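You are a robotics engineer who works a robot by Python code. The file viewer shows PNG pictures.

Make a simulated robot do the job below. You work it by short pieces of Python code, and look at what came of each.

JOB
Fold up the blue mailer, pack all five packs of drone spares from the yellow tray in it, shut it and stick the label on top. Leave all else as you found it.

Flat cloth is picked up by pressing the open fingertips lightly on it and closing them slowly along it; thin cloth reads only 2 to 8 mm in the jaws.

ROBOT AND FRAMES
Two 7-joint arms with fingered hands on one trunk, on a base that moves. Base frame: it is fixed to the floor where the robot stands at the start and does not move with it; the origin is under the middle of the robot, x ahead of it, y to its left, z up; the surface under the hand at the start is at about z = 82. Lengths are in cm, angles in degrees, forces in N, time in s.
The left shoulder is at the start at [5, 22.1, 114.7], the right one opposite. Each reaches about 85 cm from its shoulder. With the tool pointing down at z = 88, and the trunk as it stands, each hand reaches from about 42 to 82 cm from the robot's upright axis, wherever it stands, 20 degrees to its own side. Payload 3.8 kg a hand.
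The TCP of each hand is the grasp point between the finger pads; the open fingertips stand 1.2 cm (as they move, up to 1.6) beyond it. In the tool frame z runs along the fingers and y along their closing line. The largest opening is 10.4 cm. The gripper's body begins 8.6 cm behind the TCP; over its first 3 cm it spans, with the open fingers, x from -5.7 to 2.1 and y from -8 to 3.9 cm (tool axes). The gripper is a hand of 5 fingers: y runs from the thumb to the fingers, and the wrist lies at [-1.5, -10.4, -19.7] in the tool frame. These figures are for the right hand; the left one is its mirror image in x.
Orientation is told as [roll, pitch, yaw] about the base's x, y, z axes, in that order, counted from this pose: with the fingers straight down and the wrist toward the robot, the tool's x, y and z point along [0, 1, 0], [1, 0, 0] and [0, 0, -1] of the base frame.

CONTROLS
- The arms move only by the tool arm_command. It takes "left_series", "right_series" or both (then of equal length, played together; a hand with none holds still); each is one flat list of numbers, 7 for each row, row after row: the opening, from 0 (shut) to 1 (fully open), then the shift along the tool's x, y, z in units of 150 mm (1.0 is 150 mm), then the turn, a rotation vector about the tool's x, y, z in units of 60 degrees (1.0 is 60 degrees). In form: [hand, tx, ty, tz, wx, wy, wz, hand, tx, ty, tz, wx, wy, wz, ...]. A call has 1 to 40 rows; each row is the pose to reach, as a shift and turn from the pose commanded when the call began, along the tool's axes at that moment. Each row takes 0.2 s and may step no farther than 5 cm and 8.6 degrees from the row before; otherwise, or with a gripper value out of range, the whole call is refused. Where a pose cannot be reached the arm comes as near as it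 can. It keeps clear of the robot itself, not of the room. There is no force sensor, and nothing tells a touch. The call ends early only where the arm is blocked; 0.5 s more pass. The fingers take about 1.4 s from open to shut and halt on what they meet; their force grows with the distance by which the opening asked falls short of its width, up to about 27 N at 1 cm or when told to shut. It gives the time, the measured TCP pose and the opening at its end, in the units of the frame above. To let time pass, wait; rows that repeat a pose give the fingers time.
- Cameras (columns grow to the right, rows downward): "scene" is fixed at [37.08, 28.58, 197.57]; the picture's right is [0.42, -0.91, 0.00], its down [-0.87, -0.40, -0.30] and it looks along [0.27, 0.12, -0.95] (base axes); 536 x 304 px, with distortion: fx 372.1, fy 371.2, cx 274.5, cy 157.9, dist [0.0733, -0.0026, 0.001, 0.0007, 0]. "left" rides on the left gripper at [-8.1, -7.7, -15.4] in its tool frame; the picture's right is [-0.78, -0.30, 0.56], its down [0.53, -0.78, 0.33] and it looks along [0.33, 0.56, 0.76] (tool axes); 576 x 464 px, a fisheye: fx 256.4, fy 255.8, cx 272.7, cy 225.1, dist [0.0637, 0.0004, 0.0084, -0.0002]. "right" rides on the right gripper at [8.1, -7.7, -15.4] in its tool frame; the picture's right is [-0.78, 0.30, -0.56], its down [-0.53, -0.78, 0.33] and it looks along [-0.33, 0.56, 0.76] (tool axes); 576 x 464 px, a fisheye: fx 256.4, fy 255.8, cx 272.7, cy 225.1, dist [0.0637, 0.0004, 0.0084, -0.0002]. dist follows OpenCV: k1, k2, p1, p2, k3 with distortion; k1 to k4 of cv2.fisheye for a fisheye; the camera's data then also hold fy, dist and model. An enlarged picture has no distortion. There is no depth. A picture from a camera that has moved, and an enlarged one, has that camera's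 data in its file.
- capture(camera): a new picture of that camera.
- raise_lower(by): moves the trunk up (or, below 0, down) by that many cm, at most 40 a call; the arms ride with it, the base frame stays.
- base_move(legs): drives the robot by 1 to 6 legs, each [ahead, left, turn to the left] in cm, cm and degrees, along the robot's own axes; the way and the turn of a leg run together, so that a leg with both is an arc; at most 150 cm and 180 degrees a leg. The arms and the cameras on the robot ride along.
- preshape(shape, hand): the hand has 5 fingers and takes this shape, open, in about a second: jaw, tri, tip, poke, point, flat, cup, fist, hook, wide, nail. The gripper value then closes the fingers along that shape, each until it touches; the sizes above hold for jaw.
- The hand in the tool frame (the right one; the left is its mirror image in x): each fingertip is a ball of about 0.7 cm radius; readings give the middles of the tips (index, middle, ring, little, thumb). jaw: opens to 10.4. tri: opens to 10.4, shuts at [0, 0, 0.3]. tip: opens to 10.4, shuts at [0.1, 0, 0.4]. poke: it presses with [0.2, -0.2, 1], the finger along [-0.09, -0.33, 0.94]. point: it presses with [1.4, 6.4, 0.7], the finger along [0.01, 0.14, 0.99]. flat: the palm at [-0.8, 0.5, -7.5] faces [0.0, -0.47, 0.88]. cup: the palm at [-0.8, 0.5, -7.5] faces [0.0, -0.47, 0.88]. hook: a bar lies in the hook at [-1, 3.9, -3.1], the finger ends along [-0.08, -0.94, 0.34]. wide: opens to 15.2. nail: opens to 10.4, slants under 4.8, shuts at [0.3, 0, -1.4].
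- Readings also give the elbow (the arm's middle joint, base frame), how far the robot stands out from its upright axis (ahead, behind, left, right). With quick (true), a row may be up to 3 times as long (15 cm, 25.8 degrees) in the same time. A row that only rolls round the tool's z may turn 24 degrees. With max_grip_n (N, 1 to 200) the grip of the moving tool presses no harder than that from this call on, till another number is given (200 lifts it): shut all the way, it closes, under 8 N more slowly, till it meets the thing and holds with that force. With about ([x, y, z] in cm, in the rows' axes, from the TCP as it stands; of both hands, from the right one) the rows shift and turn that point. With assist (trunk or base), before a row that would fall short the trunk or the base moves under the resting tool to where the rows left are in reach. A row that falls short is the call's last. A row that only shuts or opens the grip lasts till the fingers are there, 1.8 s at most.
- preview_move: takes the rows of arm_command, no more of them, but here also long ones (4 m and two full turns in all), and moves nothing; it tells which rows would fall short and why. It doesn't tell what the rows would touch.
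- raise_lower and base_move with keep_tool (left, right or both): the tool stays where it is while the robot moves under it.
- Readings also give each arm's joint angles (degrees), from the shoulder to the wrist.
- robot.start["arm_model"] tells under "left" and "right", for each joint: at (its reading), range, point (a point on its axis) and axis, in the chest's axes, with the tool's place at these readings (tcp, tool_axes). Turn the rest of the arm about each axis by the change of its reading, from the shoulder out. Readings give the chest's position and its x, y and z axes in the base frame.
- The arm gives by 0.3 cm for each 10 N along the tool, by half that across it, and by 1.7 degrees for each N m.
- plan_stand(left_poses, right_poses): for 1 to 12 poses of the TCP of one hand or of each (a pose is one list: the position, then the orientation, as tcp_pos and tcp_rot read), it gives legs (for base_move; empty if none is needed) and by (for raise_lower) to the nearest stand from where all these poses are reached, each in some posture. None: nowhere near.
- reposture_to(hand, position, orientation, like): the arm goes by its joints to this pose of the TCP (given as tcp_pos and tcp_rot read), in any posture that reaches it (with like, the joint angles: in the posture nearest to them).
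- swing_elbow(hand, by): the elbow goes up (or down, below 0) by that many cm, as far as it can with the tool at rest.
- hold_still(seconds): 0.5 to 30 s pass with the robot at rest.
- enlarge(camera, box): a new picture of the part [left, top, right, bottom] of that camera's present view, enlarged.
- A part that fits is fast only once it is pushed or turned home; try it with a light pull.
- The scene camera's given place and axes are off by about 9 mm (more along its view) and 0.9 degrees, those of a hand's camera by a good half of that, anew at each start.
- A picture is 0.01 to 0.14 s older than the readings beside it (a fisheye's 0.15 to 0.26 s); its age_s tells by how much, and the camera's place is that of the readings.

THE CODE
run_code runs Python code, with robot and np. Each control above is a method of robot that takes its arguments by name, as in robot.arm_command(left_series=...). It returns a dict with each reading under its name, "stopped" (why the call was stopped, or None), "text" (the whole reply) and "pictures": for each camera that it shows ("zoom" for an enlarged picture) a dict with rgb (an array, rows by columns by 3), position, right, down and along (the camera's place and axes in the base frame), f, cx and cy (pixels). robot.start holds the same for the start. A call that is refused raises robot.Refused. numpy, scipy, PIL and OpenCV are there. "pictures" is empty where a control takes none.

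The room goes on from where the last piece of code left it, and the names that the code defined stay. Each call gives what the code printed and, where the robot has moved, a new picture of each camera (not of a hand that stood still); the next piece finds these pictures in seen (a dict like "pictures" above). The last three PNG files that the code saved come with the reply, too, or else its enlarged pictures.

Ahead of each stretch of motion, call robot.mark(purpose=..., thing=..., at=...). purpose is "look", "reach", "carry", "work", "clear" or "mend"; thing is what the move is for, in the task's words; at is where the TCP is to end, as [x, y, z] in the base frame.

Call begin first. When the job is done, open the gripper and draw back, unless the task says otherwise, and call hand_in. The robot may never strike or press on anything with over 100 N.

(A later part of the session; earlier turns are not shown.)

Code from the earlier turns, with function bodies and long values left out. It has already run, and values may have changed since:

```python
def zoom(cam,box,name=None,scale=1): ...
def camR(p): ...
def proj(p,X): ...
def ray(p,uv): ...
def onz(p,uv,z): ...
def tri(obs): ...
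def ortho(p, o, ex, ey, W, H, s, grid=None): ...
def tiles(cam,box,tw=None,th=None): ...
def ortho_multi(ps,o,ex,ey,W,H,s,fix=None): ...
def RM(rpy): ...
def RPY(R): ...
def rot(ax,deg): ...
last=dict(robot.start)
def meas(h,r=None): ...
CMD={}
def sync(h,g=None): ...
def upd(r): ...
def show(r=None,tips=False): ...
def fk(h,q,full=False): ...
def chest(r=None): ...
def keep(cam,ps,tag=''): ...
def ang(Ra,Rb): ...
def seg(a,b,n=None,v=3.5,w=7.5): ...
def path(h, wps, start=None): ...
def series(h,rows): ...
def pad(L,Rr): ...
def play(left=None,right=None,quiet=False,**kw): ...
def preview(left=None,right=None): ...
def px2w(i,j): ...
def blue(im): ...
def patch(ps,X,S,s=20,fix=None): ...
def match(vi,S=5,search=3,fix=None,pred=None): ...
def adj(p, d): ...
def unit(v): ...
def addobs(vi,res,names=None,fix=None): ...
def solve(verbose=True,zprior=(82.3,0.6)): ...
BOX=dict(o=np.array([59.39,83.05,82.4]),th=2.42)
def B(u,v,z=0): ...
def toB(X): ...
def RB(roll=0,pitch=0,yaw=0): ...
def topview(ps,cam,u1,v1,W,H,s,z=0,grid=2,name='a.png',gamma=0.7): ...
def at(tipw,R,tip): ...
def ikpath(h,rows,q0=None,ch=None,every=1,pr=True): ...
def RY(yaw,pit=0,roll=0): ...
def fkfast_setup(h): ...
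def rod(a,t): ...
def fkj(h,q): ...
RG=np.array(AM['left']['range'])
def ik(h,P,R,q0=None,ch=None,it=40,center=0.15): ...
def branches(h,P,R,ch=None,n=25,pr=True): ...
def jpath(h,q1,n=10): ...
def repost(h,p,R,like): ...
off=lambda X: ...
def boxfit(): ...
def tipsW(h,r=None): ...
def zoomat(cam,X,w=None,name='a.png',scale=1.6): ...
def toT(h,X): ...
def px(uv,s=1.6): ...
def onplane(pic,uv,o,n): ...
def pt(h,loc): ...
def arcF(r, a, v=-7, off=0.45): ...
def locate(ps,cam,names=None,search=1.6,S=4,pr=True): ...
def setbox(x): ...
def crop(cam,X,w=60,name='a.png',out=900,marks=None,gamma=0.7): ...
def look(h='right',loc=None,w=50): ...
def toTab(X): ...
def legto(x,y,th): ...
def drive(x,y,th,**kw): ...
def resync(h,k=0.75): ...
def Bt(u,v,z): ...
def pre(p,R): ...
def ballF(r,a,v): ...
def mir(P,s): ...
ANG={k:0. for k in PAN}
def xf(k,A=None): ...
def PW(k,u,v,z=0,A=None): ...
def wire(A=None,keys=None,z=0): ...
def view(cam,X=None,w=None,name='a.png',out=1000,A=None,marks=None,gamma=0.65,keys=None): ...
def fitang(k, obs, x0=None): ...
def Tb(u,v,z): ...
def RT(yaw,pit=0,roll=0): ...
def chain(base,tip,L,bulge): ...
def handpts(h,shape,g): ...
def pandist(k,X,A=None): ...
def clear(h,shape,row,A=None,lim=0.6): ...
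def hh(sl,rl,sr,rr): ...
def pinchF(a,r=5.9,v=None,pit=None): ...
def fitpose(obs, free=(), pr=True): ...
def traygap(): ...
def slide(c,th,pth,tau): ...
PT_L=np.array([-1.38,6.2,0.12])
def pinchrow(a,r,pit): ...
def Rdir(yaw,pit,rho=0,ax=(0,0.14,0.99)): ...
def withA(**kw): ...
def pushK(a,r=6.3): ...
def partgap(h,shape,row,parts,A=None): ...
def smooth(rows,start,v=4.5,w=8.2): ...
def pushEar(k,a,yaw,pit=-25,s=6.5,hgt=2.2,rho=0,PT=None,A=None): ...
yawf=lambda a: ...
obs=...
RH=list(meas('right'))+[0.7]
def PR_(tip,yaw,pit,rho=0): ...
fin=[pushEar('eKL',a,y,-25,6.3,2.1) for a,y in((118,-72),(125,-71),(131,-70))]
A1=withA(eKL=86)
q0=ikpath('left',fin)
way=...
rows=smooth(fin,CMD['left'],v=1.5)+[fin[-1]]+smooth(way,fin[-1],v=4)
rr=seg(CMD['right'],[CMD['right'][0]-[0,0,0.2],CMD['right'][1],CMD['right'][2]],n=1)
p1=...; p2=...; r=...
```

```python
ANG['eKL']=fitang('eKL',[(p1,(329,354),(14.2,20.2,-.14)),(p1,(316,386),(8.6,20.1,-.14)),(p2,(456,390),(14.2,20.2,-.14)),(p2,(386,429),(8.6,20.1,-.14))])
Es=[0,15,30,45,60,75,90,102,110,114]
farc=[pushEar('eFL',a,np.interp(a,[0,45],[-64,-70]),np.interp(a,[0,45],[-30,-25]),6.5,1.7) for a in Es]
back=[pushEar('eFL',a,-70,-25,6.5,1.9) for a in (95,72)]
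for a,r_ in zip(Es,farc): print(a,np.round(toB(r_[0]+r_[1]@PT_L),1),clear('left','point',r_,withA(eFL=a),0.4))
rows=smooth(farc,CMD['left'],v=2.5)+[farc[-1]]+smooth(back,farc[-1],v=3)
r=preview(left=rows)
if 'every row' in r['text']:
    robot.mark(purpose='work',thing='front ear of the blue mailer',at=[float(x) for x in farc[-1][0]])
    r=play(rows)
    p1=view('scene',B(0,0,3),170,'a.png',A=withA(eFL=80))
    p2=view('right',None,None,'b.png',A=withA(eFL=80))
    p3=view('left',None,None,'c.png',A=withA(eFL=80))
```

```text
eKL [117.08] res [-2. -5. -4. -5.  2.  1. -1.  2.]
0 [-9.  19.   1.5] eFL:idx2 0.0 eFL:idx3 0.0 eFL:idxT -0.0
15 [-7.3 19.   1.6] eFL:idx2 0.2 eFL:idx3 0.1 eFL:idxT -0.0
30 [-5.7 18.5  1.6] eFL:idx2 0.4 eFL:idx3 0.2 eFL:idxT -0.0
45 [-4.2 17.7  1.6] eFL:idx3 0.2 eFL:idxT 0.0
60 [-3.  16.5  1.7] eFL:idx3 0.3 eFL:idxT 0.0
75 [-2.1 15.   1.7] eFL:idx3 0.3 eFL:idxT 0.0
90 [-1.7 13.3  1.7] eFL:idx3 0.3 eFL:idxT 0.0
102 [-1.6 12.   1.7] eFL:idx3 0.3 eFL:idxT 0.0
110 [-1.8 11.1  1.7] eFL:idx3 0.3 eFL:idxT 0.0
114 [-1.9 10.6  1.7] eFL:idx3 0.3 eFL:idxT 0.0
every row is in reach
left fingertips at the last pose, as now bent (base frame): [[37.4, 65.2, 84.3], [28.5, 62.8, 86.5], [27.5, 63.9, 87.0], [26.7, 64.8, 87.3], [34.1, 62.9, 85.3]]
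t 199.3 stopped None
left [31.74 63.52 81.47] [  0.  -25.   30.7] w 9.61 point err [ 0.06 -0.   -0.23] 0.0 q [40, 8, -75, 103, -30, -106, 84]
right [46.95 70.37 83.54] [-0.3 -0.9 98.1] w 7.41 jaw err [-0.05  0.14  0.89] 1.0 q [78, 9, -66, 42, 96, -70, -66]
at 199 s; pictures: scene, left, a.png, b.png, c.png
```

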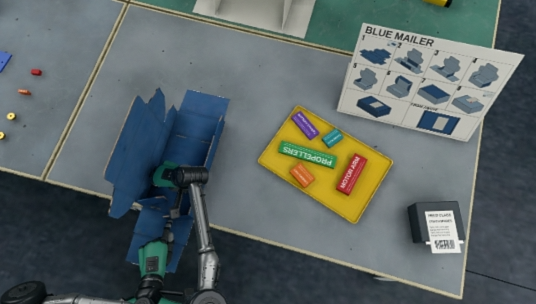

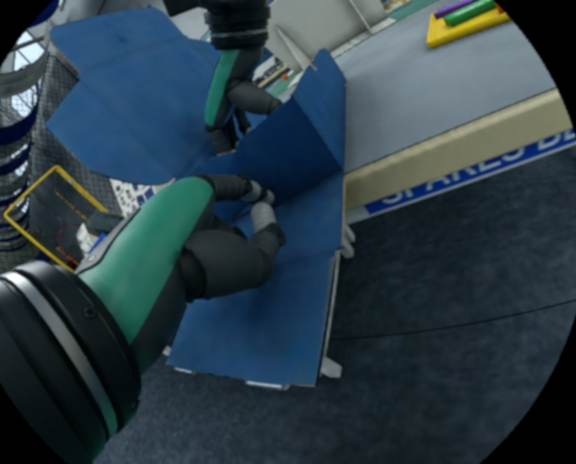

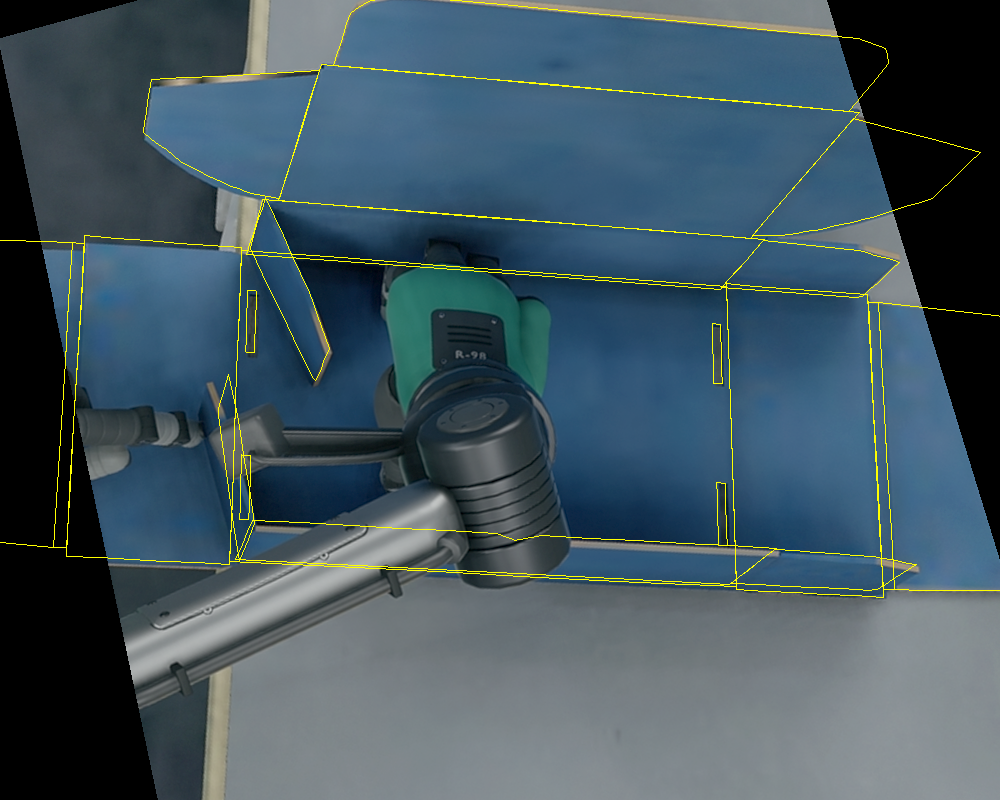

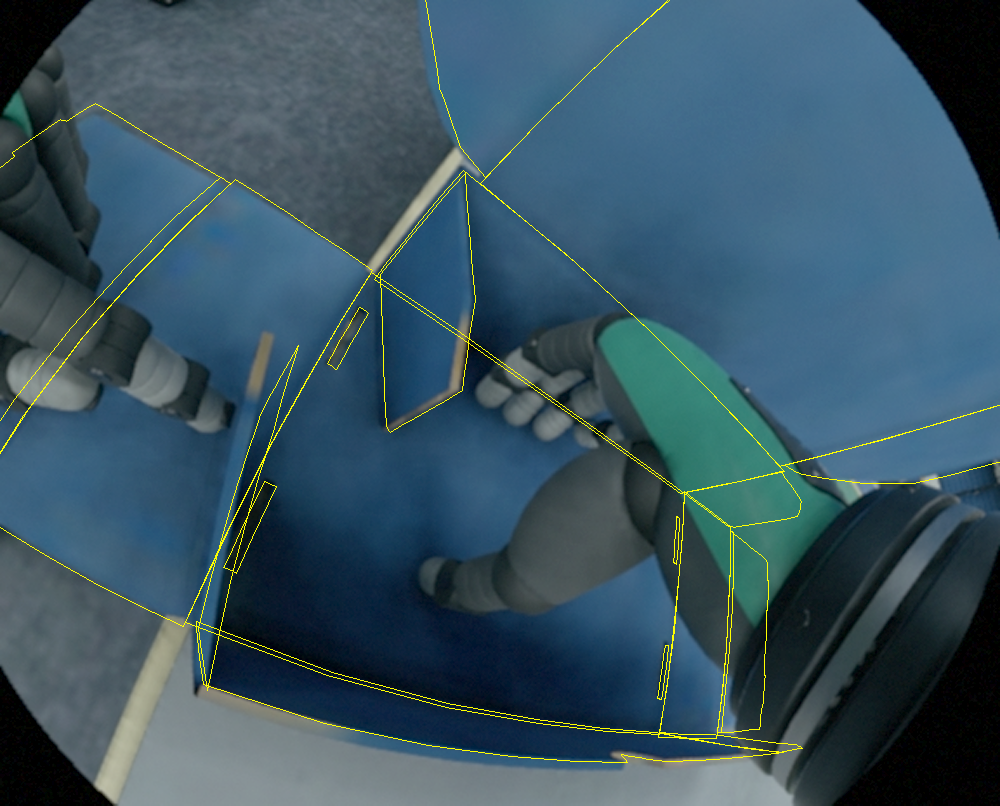

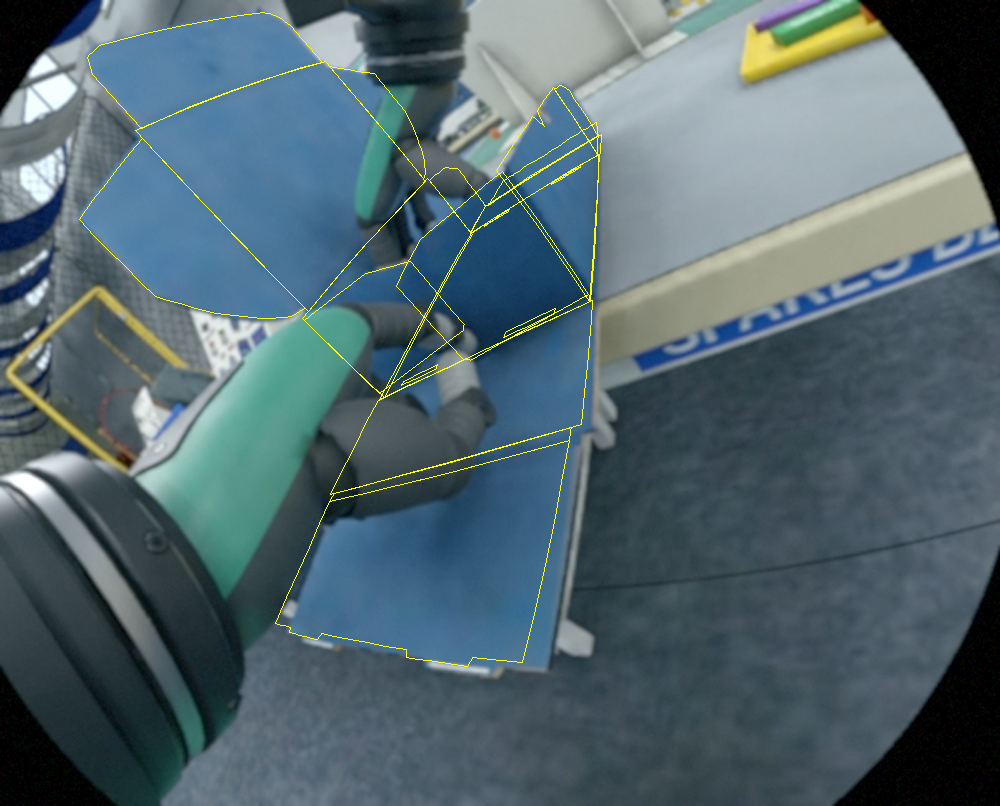

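```python
ANG['eFL']=fitang('eFL',[(p1,(211,384),(-14.2,20.2,-.14)),(p2,(268,334),(-14.2,20.2,-.14))],x0=73)
AE=withA(eFL=88,eKL=88)
def sideA(a,c,S='L',A=None):
    A=dict(A or AE); A['S'+S]=a; A['P'+S]=c*0.52 if c<170 else c/2; A['I'+S]=c-A['P'+S]; return A
def tipI(a,c,u,r,S='L',off=0.7):
    sg=1 if S=='L' else -1; return PW('I'+S,u,sg*(21.25+r),-0.28-off,sideA(a,c,S))
def jawtip(h,g):
    y=0.7+(5.85-0.7)*g; return np.array([(0.25 if h=='left' else -0.25),y,0.37])
# stage 1 rows
def st1(a,c,u,r,yaw,pit,rho=0,g=1.0):
    R_=Rdir(yaw,pit,rho,(0,0,1)); return [at(tipI(a,c,u,r),R_,jawtip('left',g)),R_,g]
def st2(a,c,r,zth,u=-1,dth=0.0):
    f=toB(tipI(a,c,u+0.25,r)); th=toB(PW('SL',u,12.8+zth,-0.98-dth,sideA(a,c))); d=f-th; L=np.hypot(d[1],d[2]); g=(L-1.5)/10.25
    pit=-np.degrees(np.arctan2(d[2],-d[1])); R_=RY(-90,pit); return [at(B(*f),R_,jawtip('left',g)),R_,g]
for hv,hu,hg,hy in ((0.8,-1.8,0.45,0),(0.8,-1.5,0.5,0),(0.0,-1.5,0.5,-8),(0.8,-6.7,1,0)):
    Hd=[B(hu,hv,0.3),RY(hy,0),hg]; q,e=ik('right',Hd[0],Hd[1]); Hm=[B(hu,hv,1.1),RY(hy,0),hg]
    print(hv,hu,hg,hy,'e',round(e,2),np.round(q).astype(int).tolist(),clear('right','jaw',Hm,AE,0.5))
    print('   ',[(c,round(float(min((pandist('IL',Hm[0]+handpts('right','jaw',hg)[0][:,:3]@Hm[1].T,sideA(90,c))-handpts('right','jaw',hg)[0][:,3]))),1)) for c in (0,15,30,45,60,75,90,110,130)])
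Hm=[B(-1.5,0.8,1.1),RY(0,0),0.5]
q=None
for a,c,r,z in ((88,32,5.2,2.8),(90,50,5.2,3.5),(90,70,5.2,4),(90,90,5.2,4),(90,110,5.2,4),(90,130,5.2,3.7),(90,150,5.2,3.3),(90,165,5.2,3),(90,180,5.2,2.8)):
    r_=st2(a,c,r,z); q,e=ik('left',r_[0],r_[1],q)
    print(a,c,np.round(toB(r_[0]),1),np.round(RPY(r_[1])[1]),'g%.2f'%r_[2],'e%.1f'%e,np.round(q).astype(int).tolist(),clear('left','jaw',r_,sideA(a,c),0.3),'|',hh('jaw',r_,'jaw',Hm))
```

```text
eFL [74.81] res [-0. -7. -0. -1.]
0.8 -1.8 0.45 0 e 2.23 [85, -7, -61, 4, 96, -76, -89] base:idxT 0.0 base:midT -0.0 base:ringT 0.4 base:thT 0.1 table:idxT 0.3 table:midT 0.3 table:thT 0.4
    [(0, 1.8), (15, 0.7), (30, 1.0), (45, 2.4), (60, 2.6), (75, 1.5), (90, 1.6), (110, 2.5), (130, 3.9)]
0.8 -1.5 0.5 0 e 2.28 [85, -7, -61, 4, 96, -76, -89] base:idxT 0.1 base:midT -0.0 base:ringT 0.4 base:thT 0.1 table:idxT 0.3 table:midT 0.3 table:thT 0.4
    [(0, 1.6), (15, 0.5), (30, 0.8), (45, 2.3), (60, 2.6), (75, 1.5), (90, 1.6), (110, 2.5), (130, 3.9)]
0.0 -1.5 0.5 -8 e 1.65 [85, -7, -59, 4, 94, -71, -82] base:idxT 0.1 base:midT -0.0 base:ringT 0.4 base:thT 0.1 table:idxT 0.3 table:midT 0.3 table:thT 0.4
    [(0, 0.8), (15, -0.4), (30, 0.2), (45, 2.0), (60, 3.0), (75, 2.0), (90, 1.9), (110, 2.8), (130, 4.4)]
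0.8 -6.7 1 0 e 1.7 [86, -3, -59, 4, 95, -79, -92] base:idxT 0.1 base:midT -0.0 base:ringT 0.4 F:th1 0.3 table:idxT 0.4 table:midT 0.3 table:thT 0.5
    [(0, 5.6), (15, 5.1), (30, 5.2), (45, 4.7), (60, 3.0), (75, 2.0), (90, 1.9), (110, 2.7), (130, 4.1)]
88 32 [-1.  12.7  8. ] -76.0 g0.92 e0.0 [37, 20, -76, 96, -82, -75, 102] SL:thT 0.2 IL:idxT 0.0 IL:midT -0.0 | 6.2 idx3/cam
90 50 [-1.  11.7  8. ] -63.0 g0.83 e0.0 [31, 18, -64, 103, -69, -65, 87] eFL:thT 0.2 SL:thT 0.1 IL:idxT 0.0 IL:midT -0.0 | 5.7 idxT/th1
90 70 [-1.  11.   7.6] -50.0 g0.73 e0.0 [28, 14, -56, 108, -53, -64, 71] eFL:thT 0.2 SL:thT 0.1 IL:idxT 0.0 IL:midT -0.0 | 4.4 idxT/th1
90 90 [-1.  10.6  6.7] -38.0 g0.66 e0.0 [30, 11, -51, 108, -37, -69, 59] eFL:thT 0.1 SL:thT 0.1 IL:idxT 0.0 IL:midT 0.0 | 3.8 mid3/palm
90 110 [-1.  10.5  5.8] -26.0 g0.56 e0.0 [34, 9, -48, 106, -23, -77, 51] eFL:thT 0.1 SL:thT 0.1 IL:idxT -0.0 IL:midT -0.0 | 3.2 mid2/palm
90 130 [-1.  10.7  4.8] -16.0 g0.45 e0.0 [39, 8, -47, 103, -11, -83, 49] eFL:thT 0.1 SL:thT 0.0 IL:idxT -0.0 IL:midT -0.0 IL:ringT 0.3 | 3.4 mid1/palm
90 150 [-1.  11.3  3.8] -7.0 g0.32 e0.0 [45, 9, -49, 99, 0, -89, 51] eFL:thT 0.1 SL:thT 0.0 IL:idxT -0.0 IL:midT 0.0 IL:ringT 0.2 | 3.8 mid1/palm
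90 165 [-1.  11.8  3.3] -1.0 g0.20 e0.0 [52, 12, -54, 97, 11, -91, 55] eFL:thT 0.1 SL:thT 0.0 IL:idxT -0.0 IL:midT 0.0 IL:ringT 0.2 | 4.5 mid1/palm
90 180 [-1.  12.4  3. ] 4.0 g0.08 e0.0 [61, 16, -62, 94, 24, -91, 61] eFL:thT 0.0 SL:thT -0.0 IL:idxT -0.0 IL:midT 0.0 IL:ringT 0.1 | 4.8 idx1/th1
at 199 s; pictures: none, as the robot has not moved
```

```python
print({k:last[k] for k in last if 'stand' in k or 'out' in k or 'chest' in k or 'robot' in k})
def chestAt(da,dl,dth,dzz=0):
    x0,y0,t0=last['robot x, y, heading']; cp,cR=chest(); o=np.array([x0,y0,0]); o2=o+rot('z',t0)@[da,dl,0]; Rz=rot('z',dth)
    return o2+Rz@(cp-o)+[0,0,dzz],Rz@cR
def backT(rows,da,dl,dth):
    x0,y0,t0=last['robot x, y, heading']; o=np.array([x0,y0,0]); o2=o+rot('z',t0)@[da,dl,0]; Rz=rot('z',dth)
    return [[o+Rz.T@(p-o2),Rz.T@R_,g] for p,R_,g in rows]
S1=[(-3,0,4.8,5.0,-150,-72),(6,5,4.5,5.0,-148,-74),(20,12,3.5,5.0,-142,-76),(35,16,2.3,5.0,-132,-78),(50,20,1,5.1,-118,-78),(65,24,0,5.2,-104,-78),(78,28,-0.6,5.2,-94,-77)]
for base in ((4,0,0),(1,-4,10),(0,-8,15)):
    ch=chestAt(*base); Hd=[B(-1.8,0.8,0.3),RY(0,0),0.45]; q,e=ik('right',Hd[0],Hd[1],ch=ch); print('BASE',base,'right',round(e,2),np.round(q).astype(int).tolist())
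    q=np.array([37,20,-76,96,-82,-75,102.])
    for s_ in S1[::-1]:
        r_=st1(*s_); q,e=ik('left',r_[0],r_[1],q,ch); rb=backT([r_],*base)[0]; w=toTab(rb[0]+rb[1]@[1.5,-10.4,-19.7])-[-53,-12.5,0]
        print(s_[0],'e%.1f'%e,np.round(q).astype(int).tolist(),'wr',np.round(w),clear('left','jaw',r_,sideA(s_[0],s_[1]),0.3) if base[0]==4 else '')
```

```text
{'robot x, y, heading': [-13.65, 59.49, 9.9], 'stands out': [67.8, 35.5, 31.9, 31.9], 'chest position': [-12.56, 59.74, 115.23], 'chest axes': [[0.9762, 0.165, -0.1406], [-0.1667, 0.986, -0.0001], [0.1387, 0.0235, 0.9901]], "left joints allow a turn about the tool's z of": [230.0, -30.0], "right joints allow a turn about the tool's z of": [160.0, -10.0]}
BASE (4, 0, 0) right 0.0 [76, 9, -62, 40, 93, -74, -71]
78 e0.0 [25, 25, -72, 106, -93, -71, 101] wr [25.  1.  2.] IL:idxT 0.1 IL:midT -0.1 IL:ringT 0.2
65 e0.0 [22, 34, -74, 112, -98, -66, 110] wr [23.  6.  1.] IL:idxT 0.3 IL:midT -0.2 IL:ringT -0.3
50 e0.0 [26, 46, -81, 115, -105, -63, 127] wr [22. 12. -1.] IL:litT -0.0 IL:mid3 0.1 IL:midT -0.4 IL:ring3 -0.3 IL:ringT -0.8
35 e0.0 [38, 53, -95, 111, -114, -65, 146] wr [22. 18. -3.] IL:lit2 0.0 IL:lit3 -0.6 IL:litT -0.7 IL:mid2 0.0 IL:mid3 -0.3 IL:midT -0.5 IL:ring2 -0.4 IL:ring3 -0.9 IL:ringT -0.5
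20 e0.0 [48, 54, -108, 105, -120, -68, 158] wr [23. 22. -6.] IL:idx2 0.3 IL:idx3 0.3 IL:lit3 -0.2 IL:litT -0.4 IL:mid1 -0.1 IL:mid2 -0.7 IL:mid3 -0.7 IL:midT -0.4 IL:ring2 -0.9 IL:ring3 -0.9 IL:ringT -0.6
6 e0.0 [53, 52, -116, 97, -123, -72, 165] wr [24. 24. -9.] IL:idx1 -0.2 IL:idx2 -0.6 IL:idx3 -0.6 IL:idxT 0.2 IL:litT -0.1 IL:mid1 0.1 IL:mid2 -0.8 IL:mid3 -0.8 IL:midT -0.2 IL:ring2 -0.7 IL:ring3 -0.9 IL:ringT -0.5
-3 e0.0 [54, 49, -119, 91, -123, -74, 168] wr [ 24.  25. -11.] IL:idx1 -0.1 IL:idx2 -0.7 IL:idx3 -0.8 IL:idxT -0.0 IL:litT 0.2 IL:mid2 -0.6 IL:mid3 -0.9 IL:midT 0.0 IL:ring2 -0.5 IL:ring3 -0.7 IL:ringT -0.1
BASE (1, -4, 10) right 0.0 [75, 17, -60, 41, 93, -72, -68]
78 e0.0 [33, 23, -76, 100, -90, -64, 108] wr [29.  0.  2.] 
65 e0.0 [32, 32, -78, 106, -96, -59, 118] wr [27.  5.  1.] 
50 e0.0 [39, 43, -88, 108, -104, -58, 137] wr [27. 11. -1.] 
35 e0.0 [53, 47, -105, 103, -113, -63, 157] wr [28. 17. -3.] 
20 e0.0 [63, 46, -118, 96, -119, -69, 169] wr [30. 21. -6.] 
6 e0.4 [77, 33, -145, 87, -106, -85, 170] wr [31. 23. -9.] 
-3 e1.2 [74, 31, -145, 84, -107, -84, 170] wr [ 32.  24. -11.] 
BASE (0, -8, 15) right 0.0 [75, 19, -59, 42, 92, -70, -65]
78 e0.0 [36, 24, -77, 99, -89, -60, 113] wr [31.  1.  2.] 
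65 e0.0 [37, 33, -80, 104, -96, -56, 125] wr [29.  6.  1.] 
50 e0.0 [47, 43, -92, 105, -105, -57, 145] wr [30. 13. -1.] 
35 e0.0 [61, 45, -111, 98, -114, -65, 165] wr [32. 18. -3.] 
20 e0.5 [82, 32, -145, 91, -102, -84, 170] wr [34. 22. -6.] 
6 e2.4 [78, 32, -145, 86, -107, -84, 170] wr [35. 24. -9.] 
-3 e3.2 [76, 31, -145, 82, -108, -83, 170] wr [ 36.  25. -11.]
at 199 s; pictures: none, as the robot has not moved
```

```python
print(RG.T)
base=(2.5,-2,5); ch=chestAt(*base); Hd=[B(-1.8,0.8,0.3),RY(0,0),0.45]; q,e=ik('right',Hd[0],Hd[1],ch=ch); print('right',round(e,2),np.round(q).astype(int).tolist())
for sgn in (1,-1):
    S1=[(-3,0,5.3,4.6,-150,-74,25),(6,5,5,4.6,-148,-75,25),(20,12,4,4.7,-141,-76,25),(35,16,2.6,4.9,-131,-77,24),(50,20,1.2,5.1,-118,-77,20),(65,24,0,5.2,-104,-77,12),(78,28,-0.6,5.2,-94,-77,4)]
    q=np.array([37,20,-76,96,-82,-75,102.]); rows=[]
    for s_ in S1[::-1]:
        r_=st1(*s_[:6],sgn*s_[6]); q,e=ik('left',r_[0],r_[1],q,ch); rb=backT([r_],*base)[0]; w=toTab(rb[0]+rb[1]@[1.5,-10.4,-19.7])-[-53,-12.5,0]; rows.append(rb)
        print(s_[0],'e%.1f'%e,np.round(q).astype(int).tolist(),'wr',np.round(w),clear('left','jaw',r_,sideA(s_[0],s_[1]),0.2))
    preview(left=smooth(rows,CMD['left']))
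```

```text
[[ -66.  -23. -147.    2. -164. -115. -172.]
 [ 170.  147.  147.  144.  164.  115.  172.]]
right 0.0 [76, 13, -61, 41, 93, -73, -70]
78 e0.0 [30, 26, -75, 105, -90, -66, 102] wr [27.  2.  2.] IL:idxT 0.1 IL:midT -0.1
65 e0.0 [30, 40, -77, 113, -96, -56, 108] wr [26.  9.  2.] IL:midT -0.3 IL:ringT -0.4
50 e0.0 [42, 53, -88, 114, -109, -52, 127] wr [27. 17.  1.] IL:lit3 -0.2 IL:litT -0.7 IL:mid3 0.0 IL:midT -0.5 IL:ring2 0.2 IL:ring3 -0.7 IL:ringT -0.4
35 e0.0 [59, 56, -107, 106, -123, -58, 146] wr [30. 22. -1.] IL:lit2 -0.4 IL:lit3 -0.4 IL:mid2 -0.1 IL:mid3 -0.4 IL:midT -0.7 IL:ring1 0.1 IL:ring2 -0.8 IL:ring3 -0.8 IL:ringT 0.1
20 e0.0 [68, 52, -120, 96, -130, -67, 157] wr [32. 25. -4.] IL:mid1 -0.3 IL:mid2 -0.9 IL:mid3 -0.9 IL:midT -0.7 IL:ring2 -0.2 IL:ring3 -0.0
6 e0.0 [69, 45, -127, 84, -133, -75, 164] wr [34. 27. -7.] IL:idx2 -0.2 IL:idx3 -0.2 IL:mid2 -0.5 IL:mid3 -0.8 IL:midT -0.5 IL:ring3 -0.0 IL:ringT -0.2
-3 e0.0 [68, 41, -128, 77, -134, -79, 166] wr [ 35.  28. -10.] IL:idx2 -0.7 IL:idx3 -0.7 IL:mid2 -0.3 IL:mid3 -0.8 IL:midT -0.3 IL:ring2 0.2 IL:ring3 -0.3 IL:ringT -0.6
every row is in reach
left fingertips at the last pose, as now bent (base frame): [[22.2, 68.4, 80.5], [22.3, 77.1, 76.9], [23.2, 78.2, 77.6], [24.0, 79.1, 78.1], [21.1, 71.7, 78.3]]
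78 e0.0 [28, 22, -73, 102, -92, -70, 107] wr [27. -0.  2.] IL:idxT 0.1 IL:midT -0.1 IL:ringT 0.2
65 e0.0 [23, 27, -73, 108, -95, -66, 118] wr [24.  3.  2.] IL:midT -0.2 IL:ringT -0.1
50 e0.0 [23, 38, -77, 113, -98, -63, 135] wr [21.  7.  0.] IL:midT -0.3 IL:ringT -0.4
35 e0.0 [30, 47, -88, 113, -103, -64, 153] wr [20. 13. -2.] IL:mid3 -0.0 IL:midT -0.2 IL:ring3 0.0 IL:ringT -0.3
20 e0.0 [40, 51, -101, 108, -108, -66, 168] wr [21. 18. -5.] IL:idx2 -0.1 IL:idx3 -0.1 IL:idxT 0.1 IL:mid2 -0.4 IL:mid3 -0.4 IL:midT -0.0 IL:ring2 0.1 IL:ring3 0.1 IL:ringT 0.0
6 e1.0 [72, 36, -145, 102, -91, -90, 170] wr [22. 21. -8.] IL:idx1 -0.2 IL:idx2 -0.9 IL:idx3 -0.9 IL:idxT -0.2 IL:mid2 -0.7 IL:mid3 -0.7 IL:midT 0.2
-3 e1.9 [70, 35, -145, 98, -91, -89, 170] wr [ 23.  22. -11.] IL:idx2 -0.5 IL:idx3 -0.8 IL:idxT -0.4 IL:mid2 -0.8 IL:mid3 -0.8
left hand would fall short: row 17, 18 (row 17: joint 3, 7 at its end (1 is at the shoulder); short by 0.6 cm and 1.0 degrees; another posture of the arm reaches the last pose; with assist the robot looks for a place from which the rows are in reach)
left fingertips at the last pose, as now bent (base frame): [[22.7, 68.3, 81.9], [17.6, 73.9, 76.3], [18.2, 75.3, 75.7], [18.8, 76.4, 75.3], [19.5, 70.0, 79.9]]
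at 199 s; pictures: scene
```

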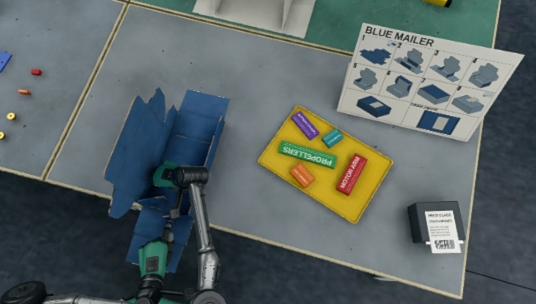

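```python
for y0,r0 in ((-125,12),(-112,12)):
    S1=[(-8,0,2.5,5.3,y0,-76,r0),(6,5,2.2,5.3,y0,-77,r0),(20,12,1.8,5.2,y0+2,-78,r0),(35,16,1.2,5.2,y0+(-90-y0)*.25,-78,r0*.9),(50,20,0.5,5.2,y0+(-90-y0)*.5,-78,r0*.7),(65,24,-0.2,5.2,y0+(-90-y0)*.75,-78,r0*.4),(78,28,-0.6,5.2,-92,-77,r0*.1)]
    q=np.array([37,20,-76,96,-82,-75,102.]); rows=[]
    for s_ in S1[::-1]:
        r_=st1(*s_); q,e=ik('left',r_[0],r_[1],q,ch); rb=backT([r_],*base)[0]; w=toTab(rb[0]+rb[1]@[1.5,-10.4,-19.7])-[-53,-12.5,0]; rows.append(rb)
        print(s_[0],'e%.1f'%e,np.round(q).astype(int).tolist(),'wr',np.round(w),clear('left','jaw',r_,sideA(s_[0],s_[1]),0.1))
    rows.append([rows[-1][0]+rows[-1][1]@[0,0,-4],rows[-1][1],1])
    preview(left=smooth(rows,CMD['left']))
```

```text
78 e0.0 [28, 23, -74, 103, -91, -69, 102] wr [27.  1.  2.] IL:idxT 0.1 IL:midT -0.1
65 e0.0 [26, 32, -75, 109, -97, -64, 107] wr [25.  5.  1.] IL:midT -0.2 IL:ringT -0.1
50 e0.0 [28, 42, -80, 113, -103, -60, 116] wr [23. 10. -0.] IL:midT -0.4 IL:ring3 0.0 IL:ringT -0.6
35 e0.0 [33, 48, -89, 111, -110, -61, 127] wr [22. 14. -3.] IL:lit3 -0.1 IL:litT -0.6 IL:mid3 -0.1 IL:midT -0.5 IL:ring2 -0.0 IL:ring3 -0.6 IL:ringT -0.6
20 e0.0 [39, 49, -98, 104, -116, -66, 137] wr [23. 17. -6.] IL:lit2 -0.6 IL:lit3 -0.8 IL:litT -0.5 IL:mid2 -0.4 IL:mid3 -0.4 IL:midT -0.5 IL:ring2 -0.8 IL:ring3 -0.9 IL:ringT -0.5
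6 e0.0 [40, 46, -103, 97, -118, -70, 141] wr [22. 18. -9.] IL:idx2 -0.2 IL:idx3 -0.2 IL:lit2 -0.6 IL:lit3 -0.6 IL:litT -0.4 IL:mid1 -0.2 IL:mid2 -0.9 IL:mid3 -0.8 IL:midT -0.3 IL:ring1 -0.8 IL:ring2 -0.9 IL:ring3 -0.7 IL:ringT -0.8
-8 e0.0 [39, 42, -104, 88, -118, -73, 144] wr [ 22.  19. -13.] IL:idx2 -0.8 IL:idx3 -0.8 IL:lit2 -0.2 IL:lit3 -0.5 IL:litT -0.6 IL:mid1 -0.0 IL:mid2 -0.4 IL:mid3 -0.7 IL:midT -0.1 IL:ring1 -0.3 IL:ring2 -0.5 IL:ring3 -0.8 IL:ringT -0.5
every row is in reach
left fingertips at the last pose, as now bent (base frame): [[19.0, 66.8, 80.6], [14.7, 73.6, 75.8], [15.0, 75.1, 76.1], [15.3, 76.3, 76.4], [16.3, 68.7, 78.2]]
78 e0.0 [28, 23, -74, 103, -91, -69, 102] wr [27.  1.  2.] IL:idxT 0.1 IL:midT -0.1
65 e0.0 [24, 29, -74, 108, -97, -65, 104] wr [24.  4.  1.] IL:midT -0.1 IL:ringT 0.1
50 e0.0 [23, 37, -77, 112, -102, -63, 108] wr [22.  8. -0.] IL:midT -0.3 IL:ringT -0.4
35 e0.0 [25, 43, -83, 111, -107, -64, 116] wr [20. 11. -3.] IL:litT 0.0 IL:mid3 0.0 IL:midT -0.4 IL:ring3 -0.3 IL:ringT -0.7
20 e0.0 [27, 45, -88, 106, -112, -68, 122] wr [19. 13. -6.] IL:lit3 -0.3 IL:litT -0.7 IL:mid2 -0.2 IL:mid3 -0.3 IL:midT -0.4 IL:ring2 -0.4 IL:ring3 -0.6 IL:ringT -0.8
6 e0.0 [28, 43, -92, 99, -114, -71, 128] wr [18. 14. -9.] IL:idx2 -0.2 IL:idx3 -0.2 IL:lit2 -0.9 IL:lit3 -0.9 IL:litT -0.6 IL:mid2 -0.9 IL:mid3 -0.9 IL:midT -0.3 IL:ring2 -0.8 IL:ring3 -0.9 IL:ringT -0.8
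-8 e0.0 [28, 39, -94, 90, -114, -74, 132] wr [ 19.  15. -13.] IL:idx2 -0.8 IL:idx3 -0.8 IL:lit2 -0.2 IL:lit3 -0.3 IL:litT -0.4 IL:mid2 -0.4 IL:mid3 -0.7 IL:midT -0.2 IL:ring2 -0.4 IL:ring3 -0.8 IL:ringT -0.5
left hand would fall short: row 13, 14, 15 (row 13: the arm would meet the robot's body; short by 2.7 cm and 2.0 degrees; the last pose is in reach with the trunk moved by -15.0 cm; with assist the robot looks for a place from which the rows are in reach)
left fingertips at the last pose, as now bent (base frame): [[19.0, 65.7, 80.6], [13.3, 71.4, 75.8], [13.2, 73.0, 76.1], [13.2, 74.2, 76.3], [16.0, 67.0, 78.2]]
at 199 s; pictures: scene
```

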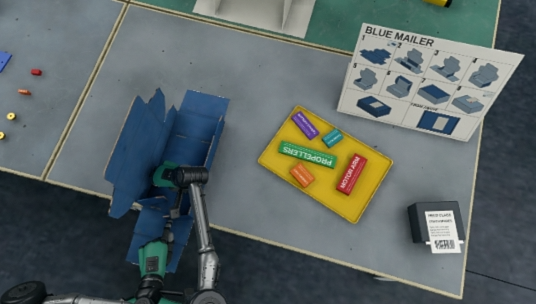

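```python
pm,Rm=meas('right'); piv=B(5.4,4.4,0.8); axv=rot('z',BOX['th'])[:,1]
def rock(row,deg): Rk=rot(axv,deg); return [piv+Rk@(row[0]-piv),Rk@row[1],row[2]]
for d in (0,4,6,8,10):
    print(d,clear('right','jaw',rock([pm,Rm,0.7],d),withA(K=89.5),0.9))
rk=rock(CMD['right'],8); rk[0]=rk[0]+[0,0,0.3]
print(ik('right',rk[0],rk[1]))
farc2=[pushEar('eFL',a,-70,-25,6.5,1.7) for a in (90,105,116,124,128)]
for r_ in farc2: print(clear('left','point',r_,withA(eFL=128),0.4),hh('point',r_,'jaw',[pm,Rm,0.7]))
base=(4.3,-8,5)
R_=Rdir(-128,-62,8,(0,0,1)); park=[at(B(11.5,27.5,3),R_,jawtip('left',1)),R_,1.0]
way=[PR_((-1.7,12,1.9),-72,-26),PR_((-1.2,15.5,2.6),-78,-30),PR_((3,21.5,4),-95,-42),park]
for r_ in way: print(clear('left','point',r_,withA(eFL=86),1.0))
print('jaw at park',clear('left','jaw',park,withA(eFL=86),2.5))
rows=smooth(farc2,CMD['left'],v=2.5)+[farc2[-1]]; n1=len(rows); rows+=smooth(way,farc2[-1],v=4); print(n1,len(rows))
preview(left=rows)
ch=chestAt(*base); Hd=[B(-1.8,0.8,0.3),RY(0,0),0.45]; q,e=ik('right',Hd[0],Hd[1],ch=ch); print('right',round(e,2),np.round(q).astype(int).tolist())
y0,r0=-122,10
S1=[(-8,0,2.5,5.3,y0,-76,r0),(6,5,2.2,5.3,y0,-77,r0),(20,12,1.8,5.2,y0+2,-78,r0),(35,16,1.2,5.2,y0+(-90-y0)*.25,-78,r0*.9),(50,20,0.5,5.2,y0+(-90-y0)*.5,-78,r0*.7),(65,24,-0.2,5.2,y0+(-90-y0)*.75,-78,r0*.4),(78,28,-0.6,5.2,-92,-77,r0*.1)]
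rb=backT([st1(*s_) for s_ in S1[::-1]],*base); ikpath('left',rb,np.array([37,20,-76,96,-82,-75,102.])); preview(left=smooth(rb,CMD['left']))
```

```text
0 base:idxT 0.2 base:midT 0.2 base:ringT 0.6 base:thT 0.2 K:mid1 0.8 K:mid2 0.8 K:mid3 0.8 table:idxT 0.5 table:midT 0.4 table:ringT 0.8 table:thT 0.5
4 base:idxT 0.2 base:midT 0.2 base:ringT 0.6 base:thT 0.8 K:idx1 0.6 K:idx2 0.7 K:idx3 0.8 K:mid1 0.4 K:mid2 0.5 K:mid3 0.7 table:idxT 0.5 table:midT 0.4 table:ringT 0.9
6 base:idxT 0.2 base:midT 0.2 base:ringT 0.6 K:idx1 0.5 K:idx2 0.5 K:idx3 0.8 K:mid1 0.3 K:mid2 0.3 K:mid3 0.6 K:ring1 0.7 K:ring2 0.8 table:idxT 0.5 table:midT 0.4 table:ringT 0.9
8 base:idxT 0.2 base:mid3 0.9 base:midT 0.2 base:ringT 0.6 K:idx1 0.3 K:idx2 0.4 K:idx3 0.7 K:mid1 0.1 K:mid2 0.2 K:mid3 0.6 K:ring1 0.6 K:ring2 0.6 K:ring3 0.8 table:idxT 0.5 table:midT 0.5 table:ringT 0.9
10 base:idxT 0.2 base:mid3 0.9 base:midT 0.2 base:ringT 0.6 K:idx1 0.2 K:idx2 0.2 K:idx3 0.6 K:mid1 -0.0 K:mid2 0.0 K:mid3 0.5 K:ring1 0.4 K:ring2 0.5 K:ring3 0.8 lid:mid1 0.8 table:idxT 0.5 table:midT 0.5 table:ringT 0.9
(array([ 80.4 ,   4.89, -68.27,  39.  ,  88.55, -73.05, -61.56]), np.float64(1.762530831604667e-14))
 7.0 idxT/th2
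 5.4 idxT/th3
 4.2 idxT/th3
 3.3 idxT/th3
eFL:idx3 0.3 eFL:idxT 0.0 2.8 idxT/th3
eFL:idx1 0.5 eFL:idx2 -0.9 eFL:idx3 -0.9 eFL:idxT 0.1



jaw at park 
6 17
every row is in reach
left fingertips at the last pose, as now bent (base frame): [[21.8, 75.1, 85.7], [16.1, 81.8, 82.5], [16.4, 83.4, 82.9], [16.6, 84.6, 83.1], [18.5, 77.0, 84.1]]
right 0.0 [76, 9, -63, 43, 91, -69, -63]
left max err 0.00 end q [35, 49, -102, 90, -120, -78, 147] elbow [ -6.72 103.57  95.39]
every row is in reach
left fingertips at the last pose, as now bent (base frame): [[20.2, 70.6, 79.7], [15.4, 77.0, 74.7], [15.6, 78.6, 75.0], [15.8, 79.8, 75.2], [17.4, 72.3, 77.2]]
at 199 s; pictures: scene
```

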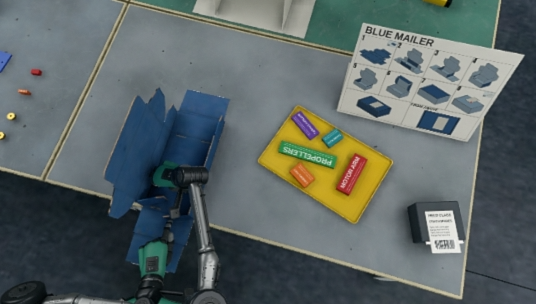

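```python
rk=rock(CMD['right'],7); rk[0]=rk[0]+[0,0,0.25]; hold0=list(CMD['right'])
rows=smooth(farc2,CMD['left'],v=2.5)+[farc2[-1]]; n1=len(rows); rows+=smooth(way[:2]+[PR_((0.3,18,3.2),-84,-35)],farc2[-1],v=4)
rr=[CMD['right']]*(n1+1)+seg(CMD['right'],rk,n=2)
robot.mark(purpose='work',thing='front ear of the blue mailer',at=[float(x) for x in farc2[-1][0]])
r=play(rows,rr)
p1=view('scene',B(0,0,3),170,'a.png',A=withA(eFL=86,eKL=88,K=89.5))
p2=view('right',None,None,'b.png',A=withA(eFL=86,eKL=88,K=89.5))
```

```text
t 202.2 stopped None
left [28.69 67.32 82.03] [  0.1 -34.7  16.4] w 0.02 point err [-0.12  0.23 -0.06] 0.4 q [40, 26, -84, 120, -37, -96, 86]
right [47.18 70.38 84.15] [-0.6  5.7 98.1] w 7.5 jaw err [0.17 0.17 0.69] 1.3 q [81, 6, -70, 41, 92, -72, -62]
at 202 s; pictures: scene, right, left, a.png, b.png
```

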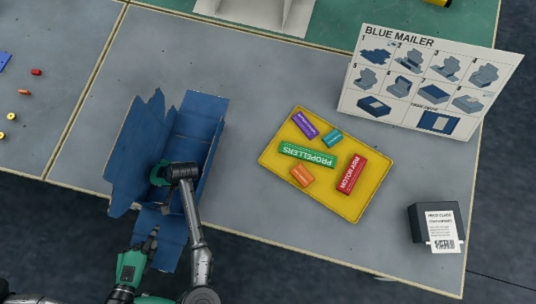

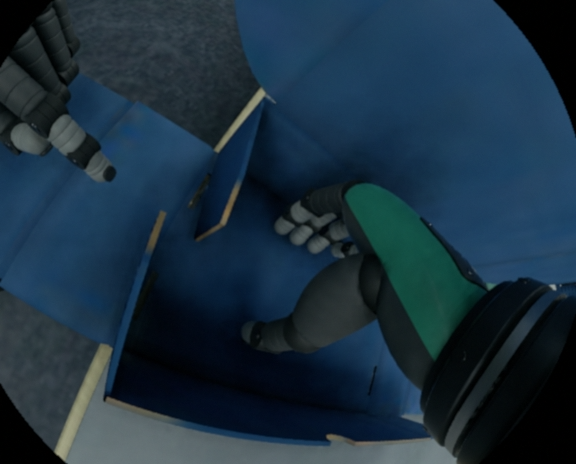

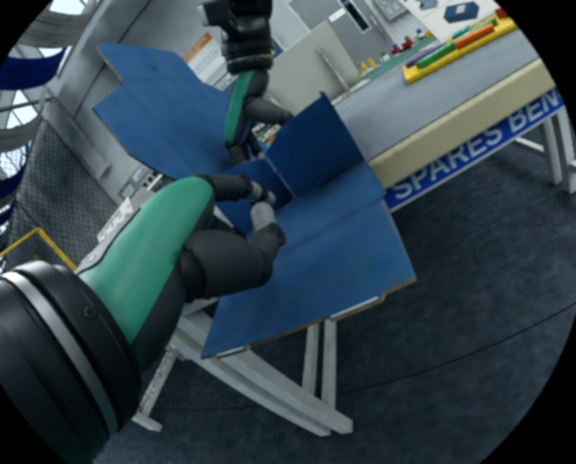

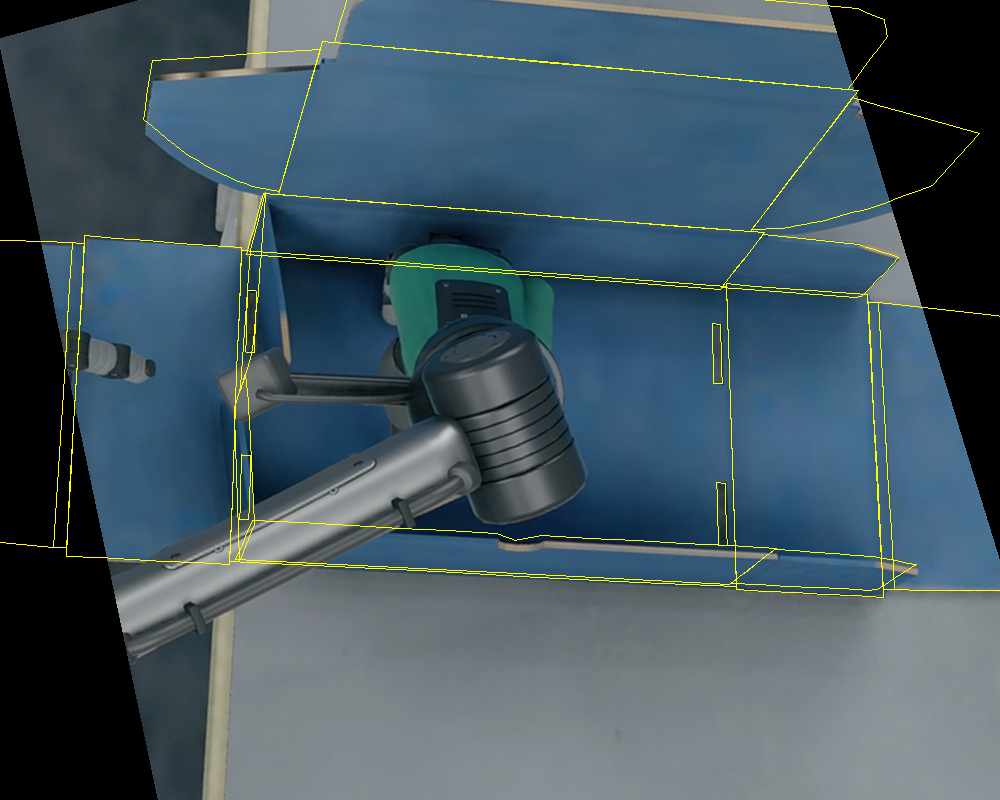

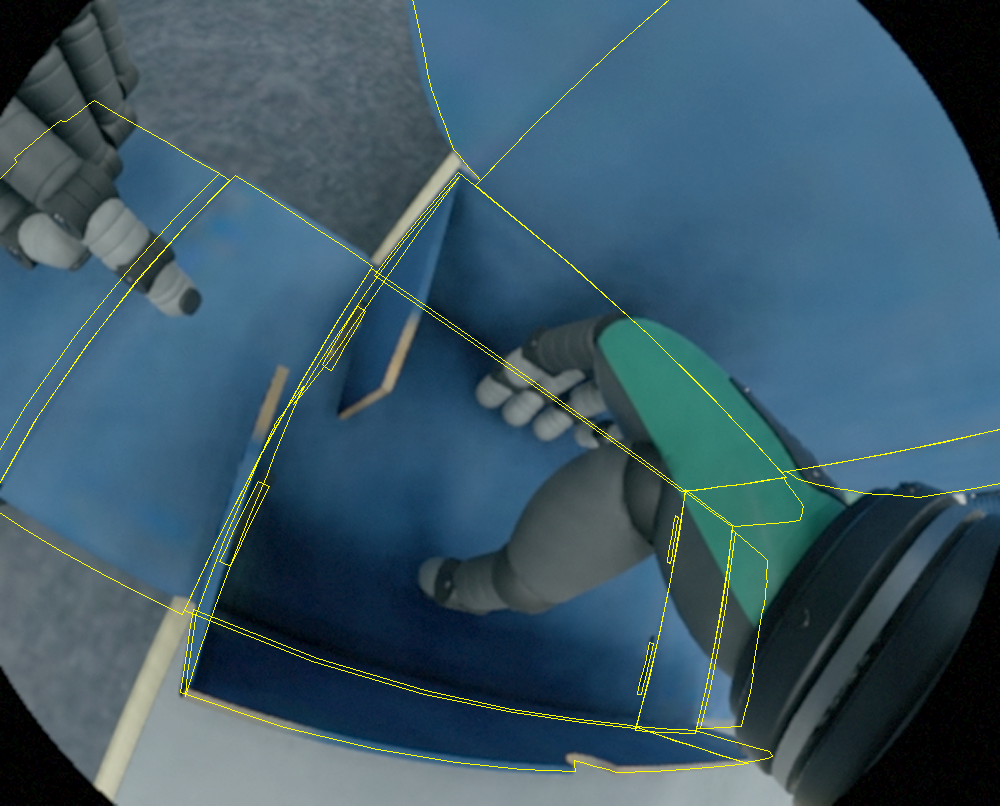

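```python
obs=[(p1,(716,325),'base',(6,-12.17,0)),(p1,(718,385),'base',(2.7,-12.17,0)),(p1,(722,486),'base',(-2.7,-12.17,0)),(p1,(723,546),'base',(-6,-12.17,0)),
(p1,(323,60),'lid',(31.95,11.75,0)),(p1,(288,362),'eKL',(14.2,20.2,-.14)),(p1,(778,555),'F',(-15.9,-12.5,-0.14)),(p1,(85,240),'SL',(8.3,20.65,0)),
(p2,(387,392),'eKL',(14.2,20.2,-.14)),(p2,(342,417),'eKL',(8.6,20.1,-.14)),(p2,(283,368),'eFL',(-14.2,20.2,-.14)),(p2,(187,692),'F',(-15.9,12.5,-.14))]
ANG['eFL']=82;ANG['eKL']=102
fitpose(obs,free=('K','eKL','eFL','F'))
p1=view('scene',B(3,8,3),90,'a.png')
p2=view('right',B(4,12,2),170,'b.png')
p3=view('left',B(4,12,2),170,'c.png')
```

```text
fit [  0.05  -0.09  -0.35  91.66 102.79  81.11  89.36] res [ 2. -1.  2. -1.  0. -3.  1. -0.  2. -1.  3. -5. -1. -4.  3. -7. -2.  4. -5.  5. -1.  3. -4. -1.] tab [ 13.28 -12.52   0.27] 90.8332869159194
at 202 s; pictures: a.png, b.png, c.png
```

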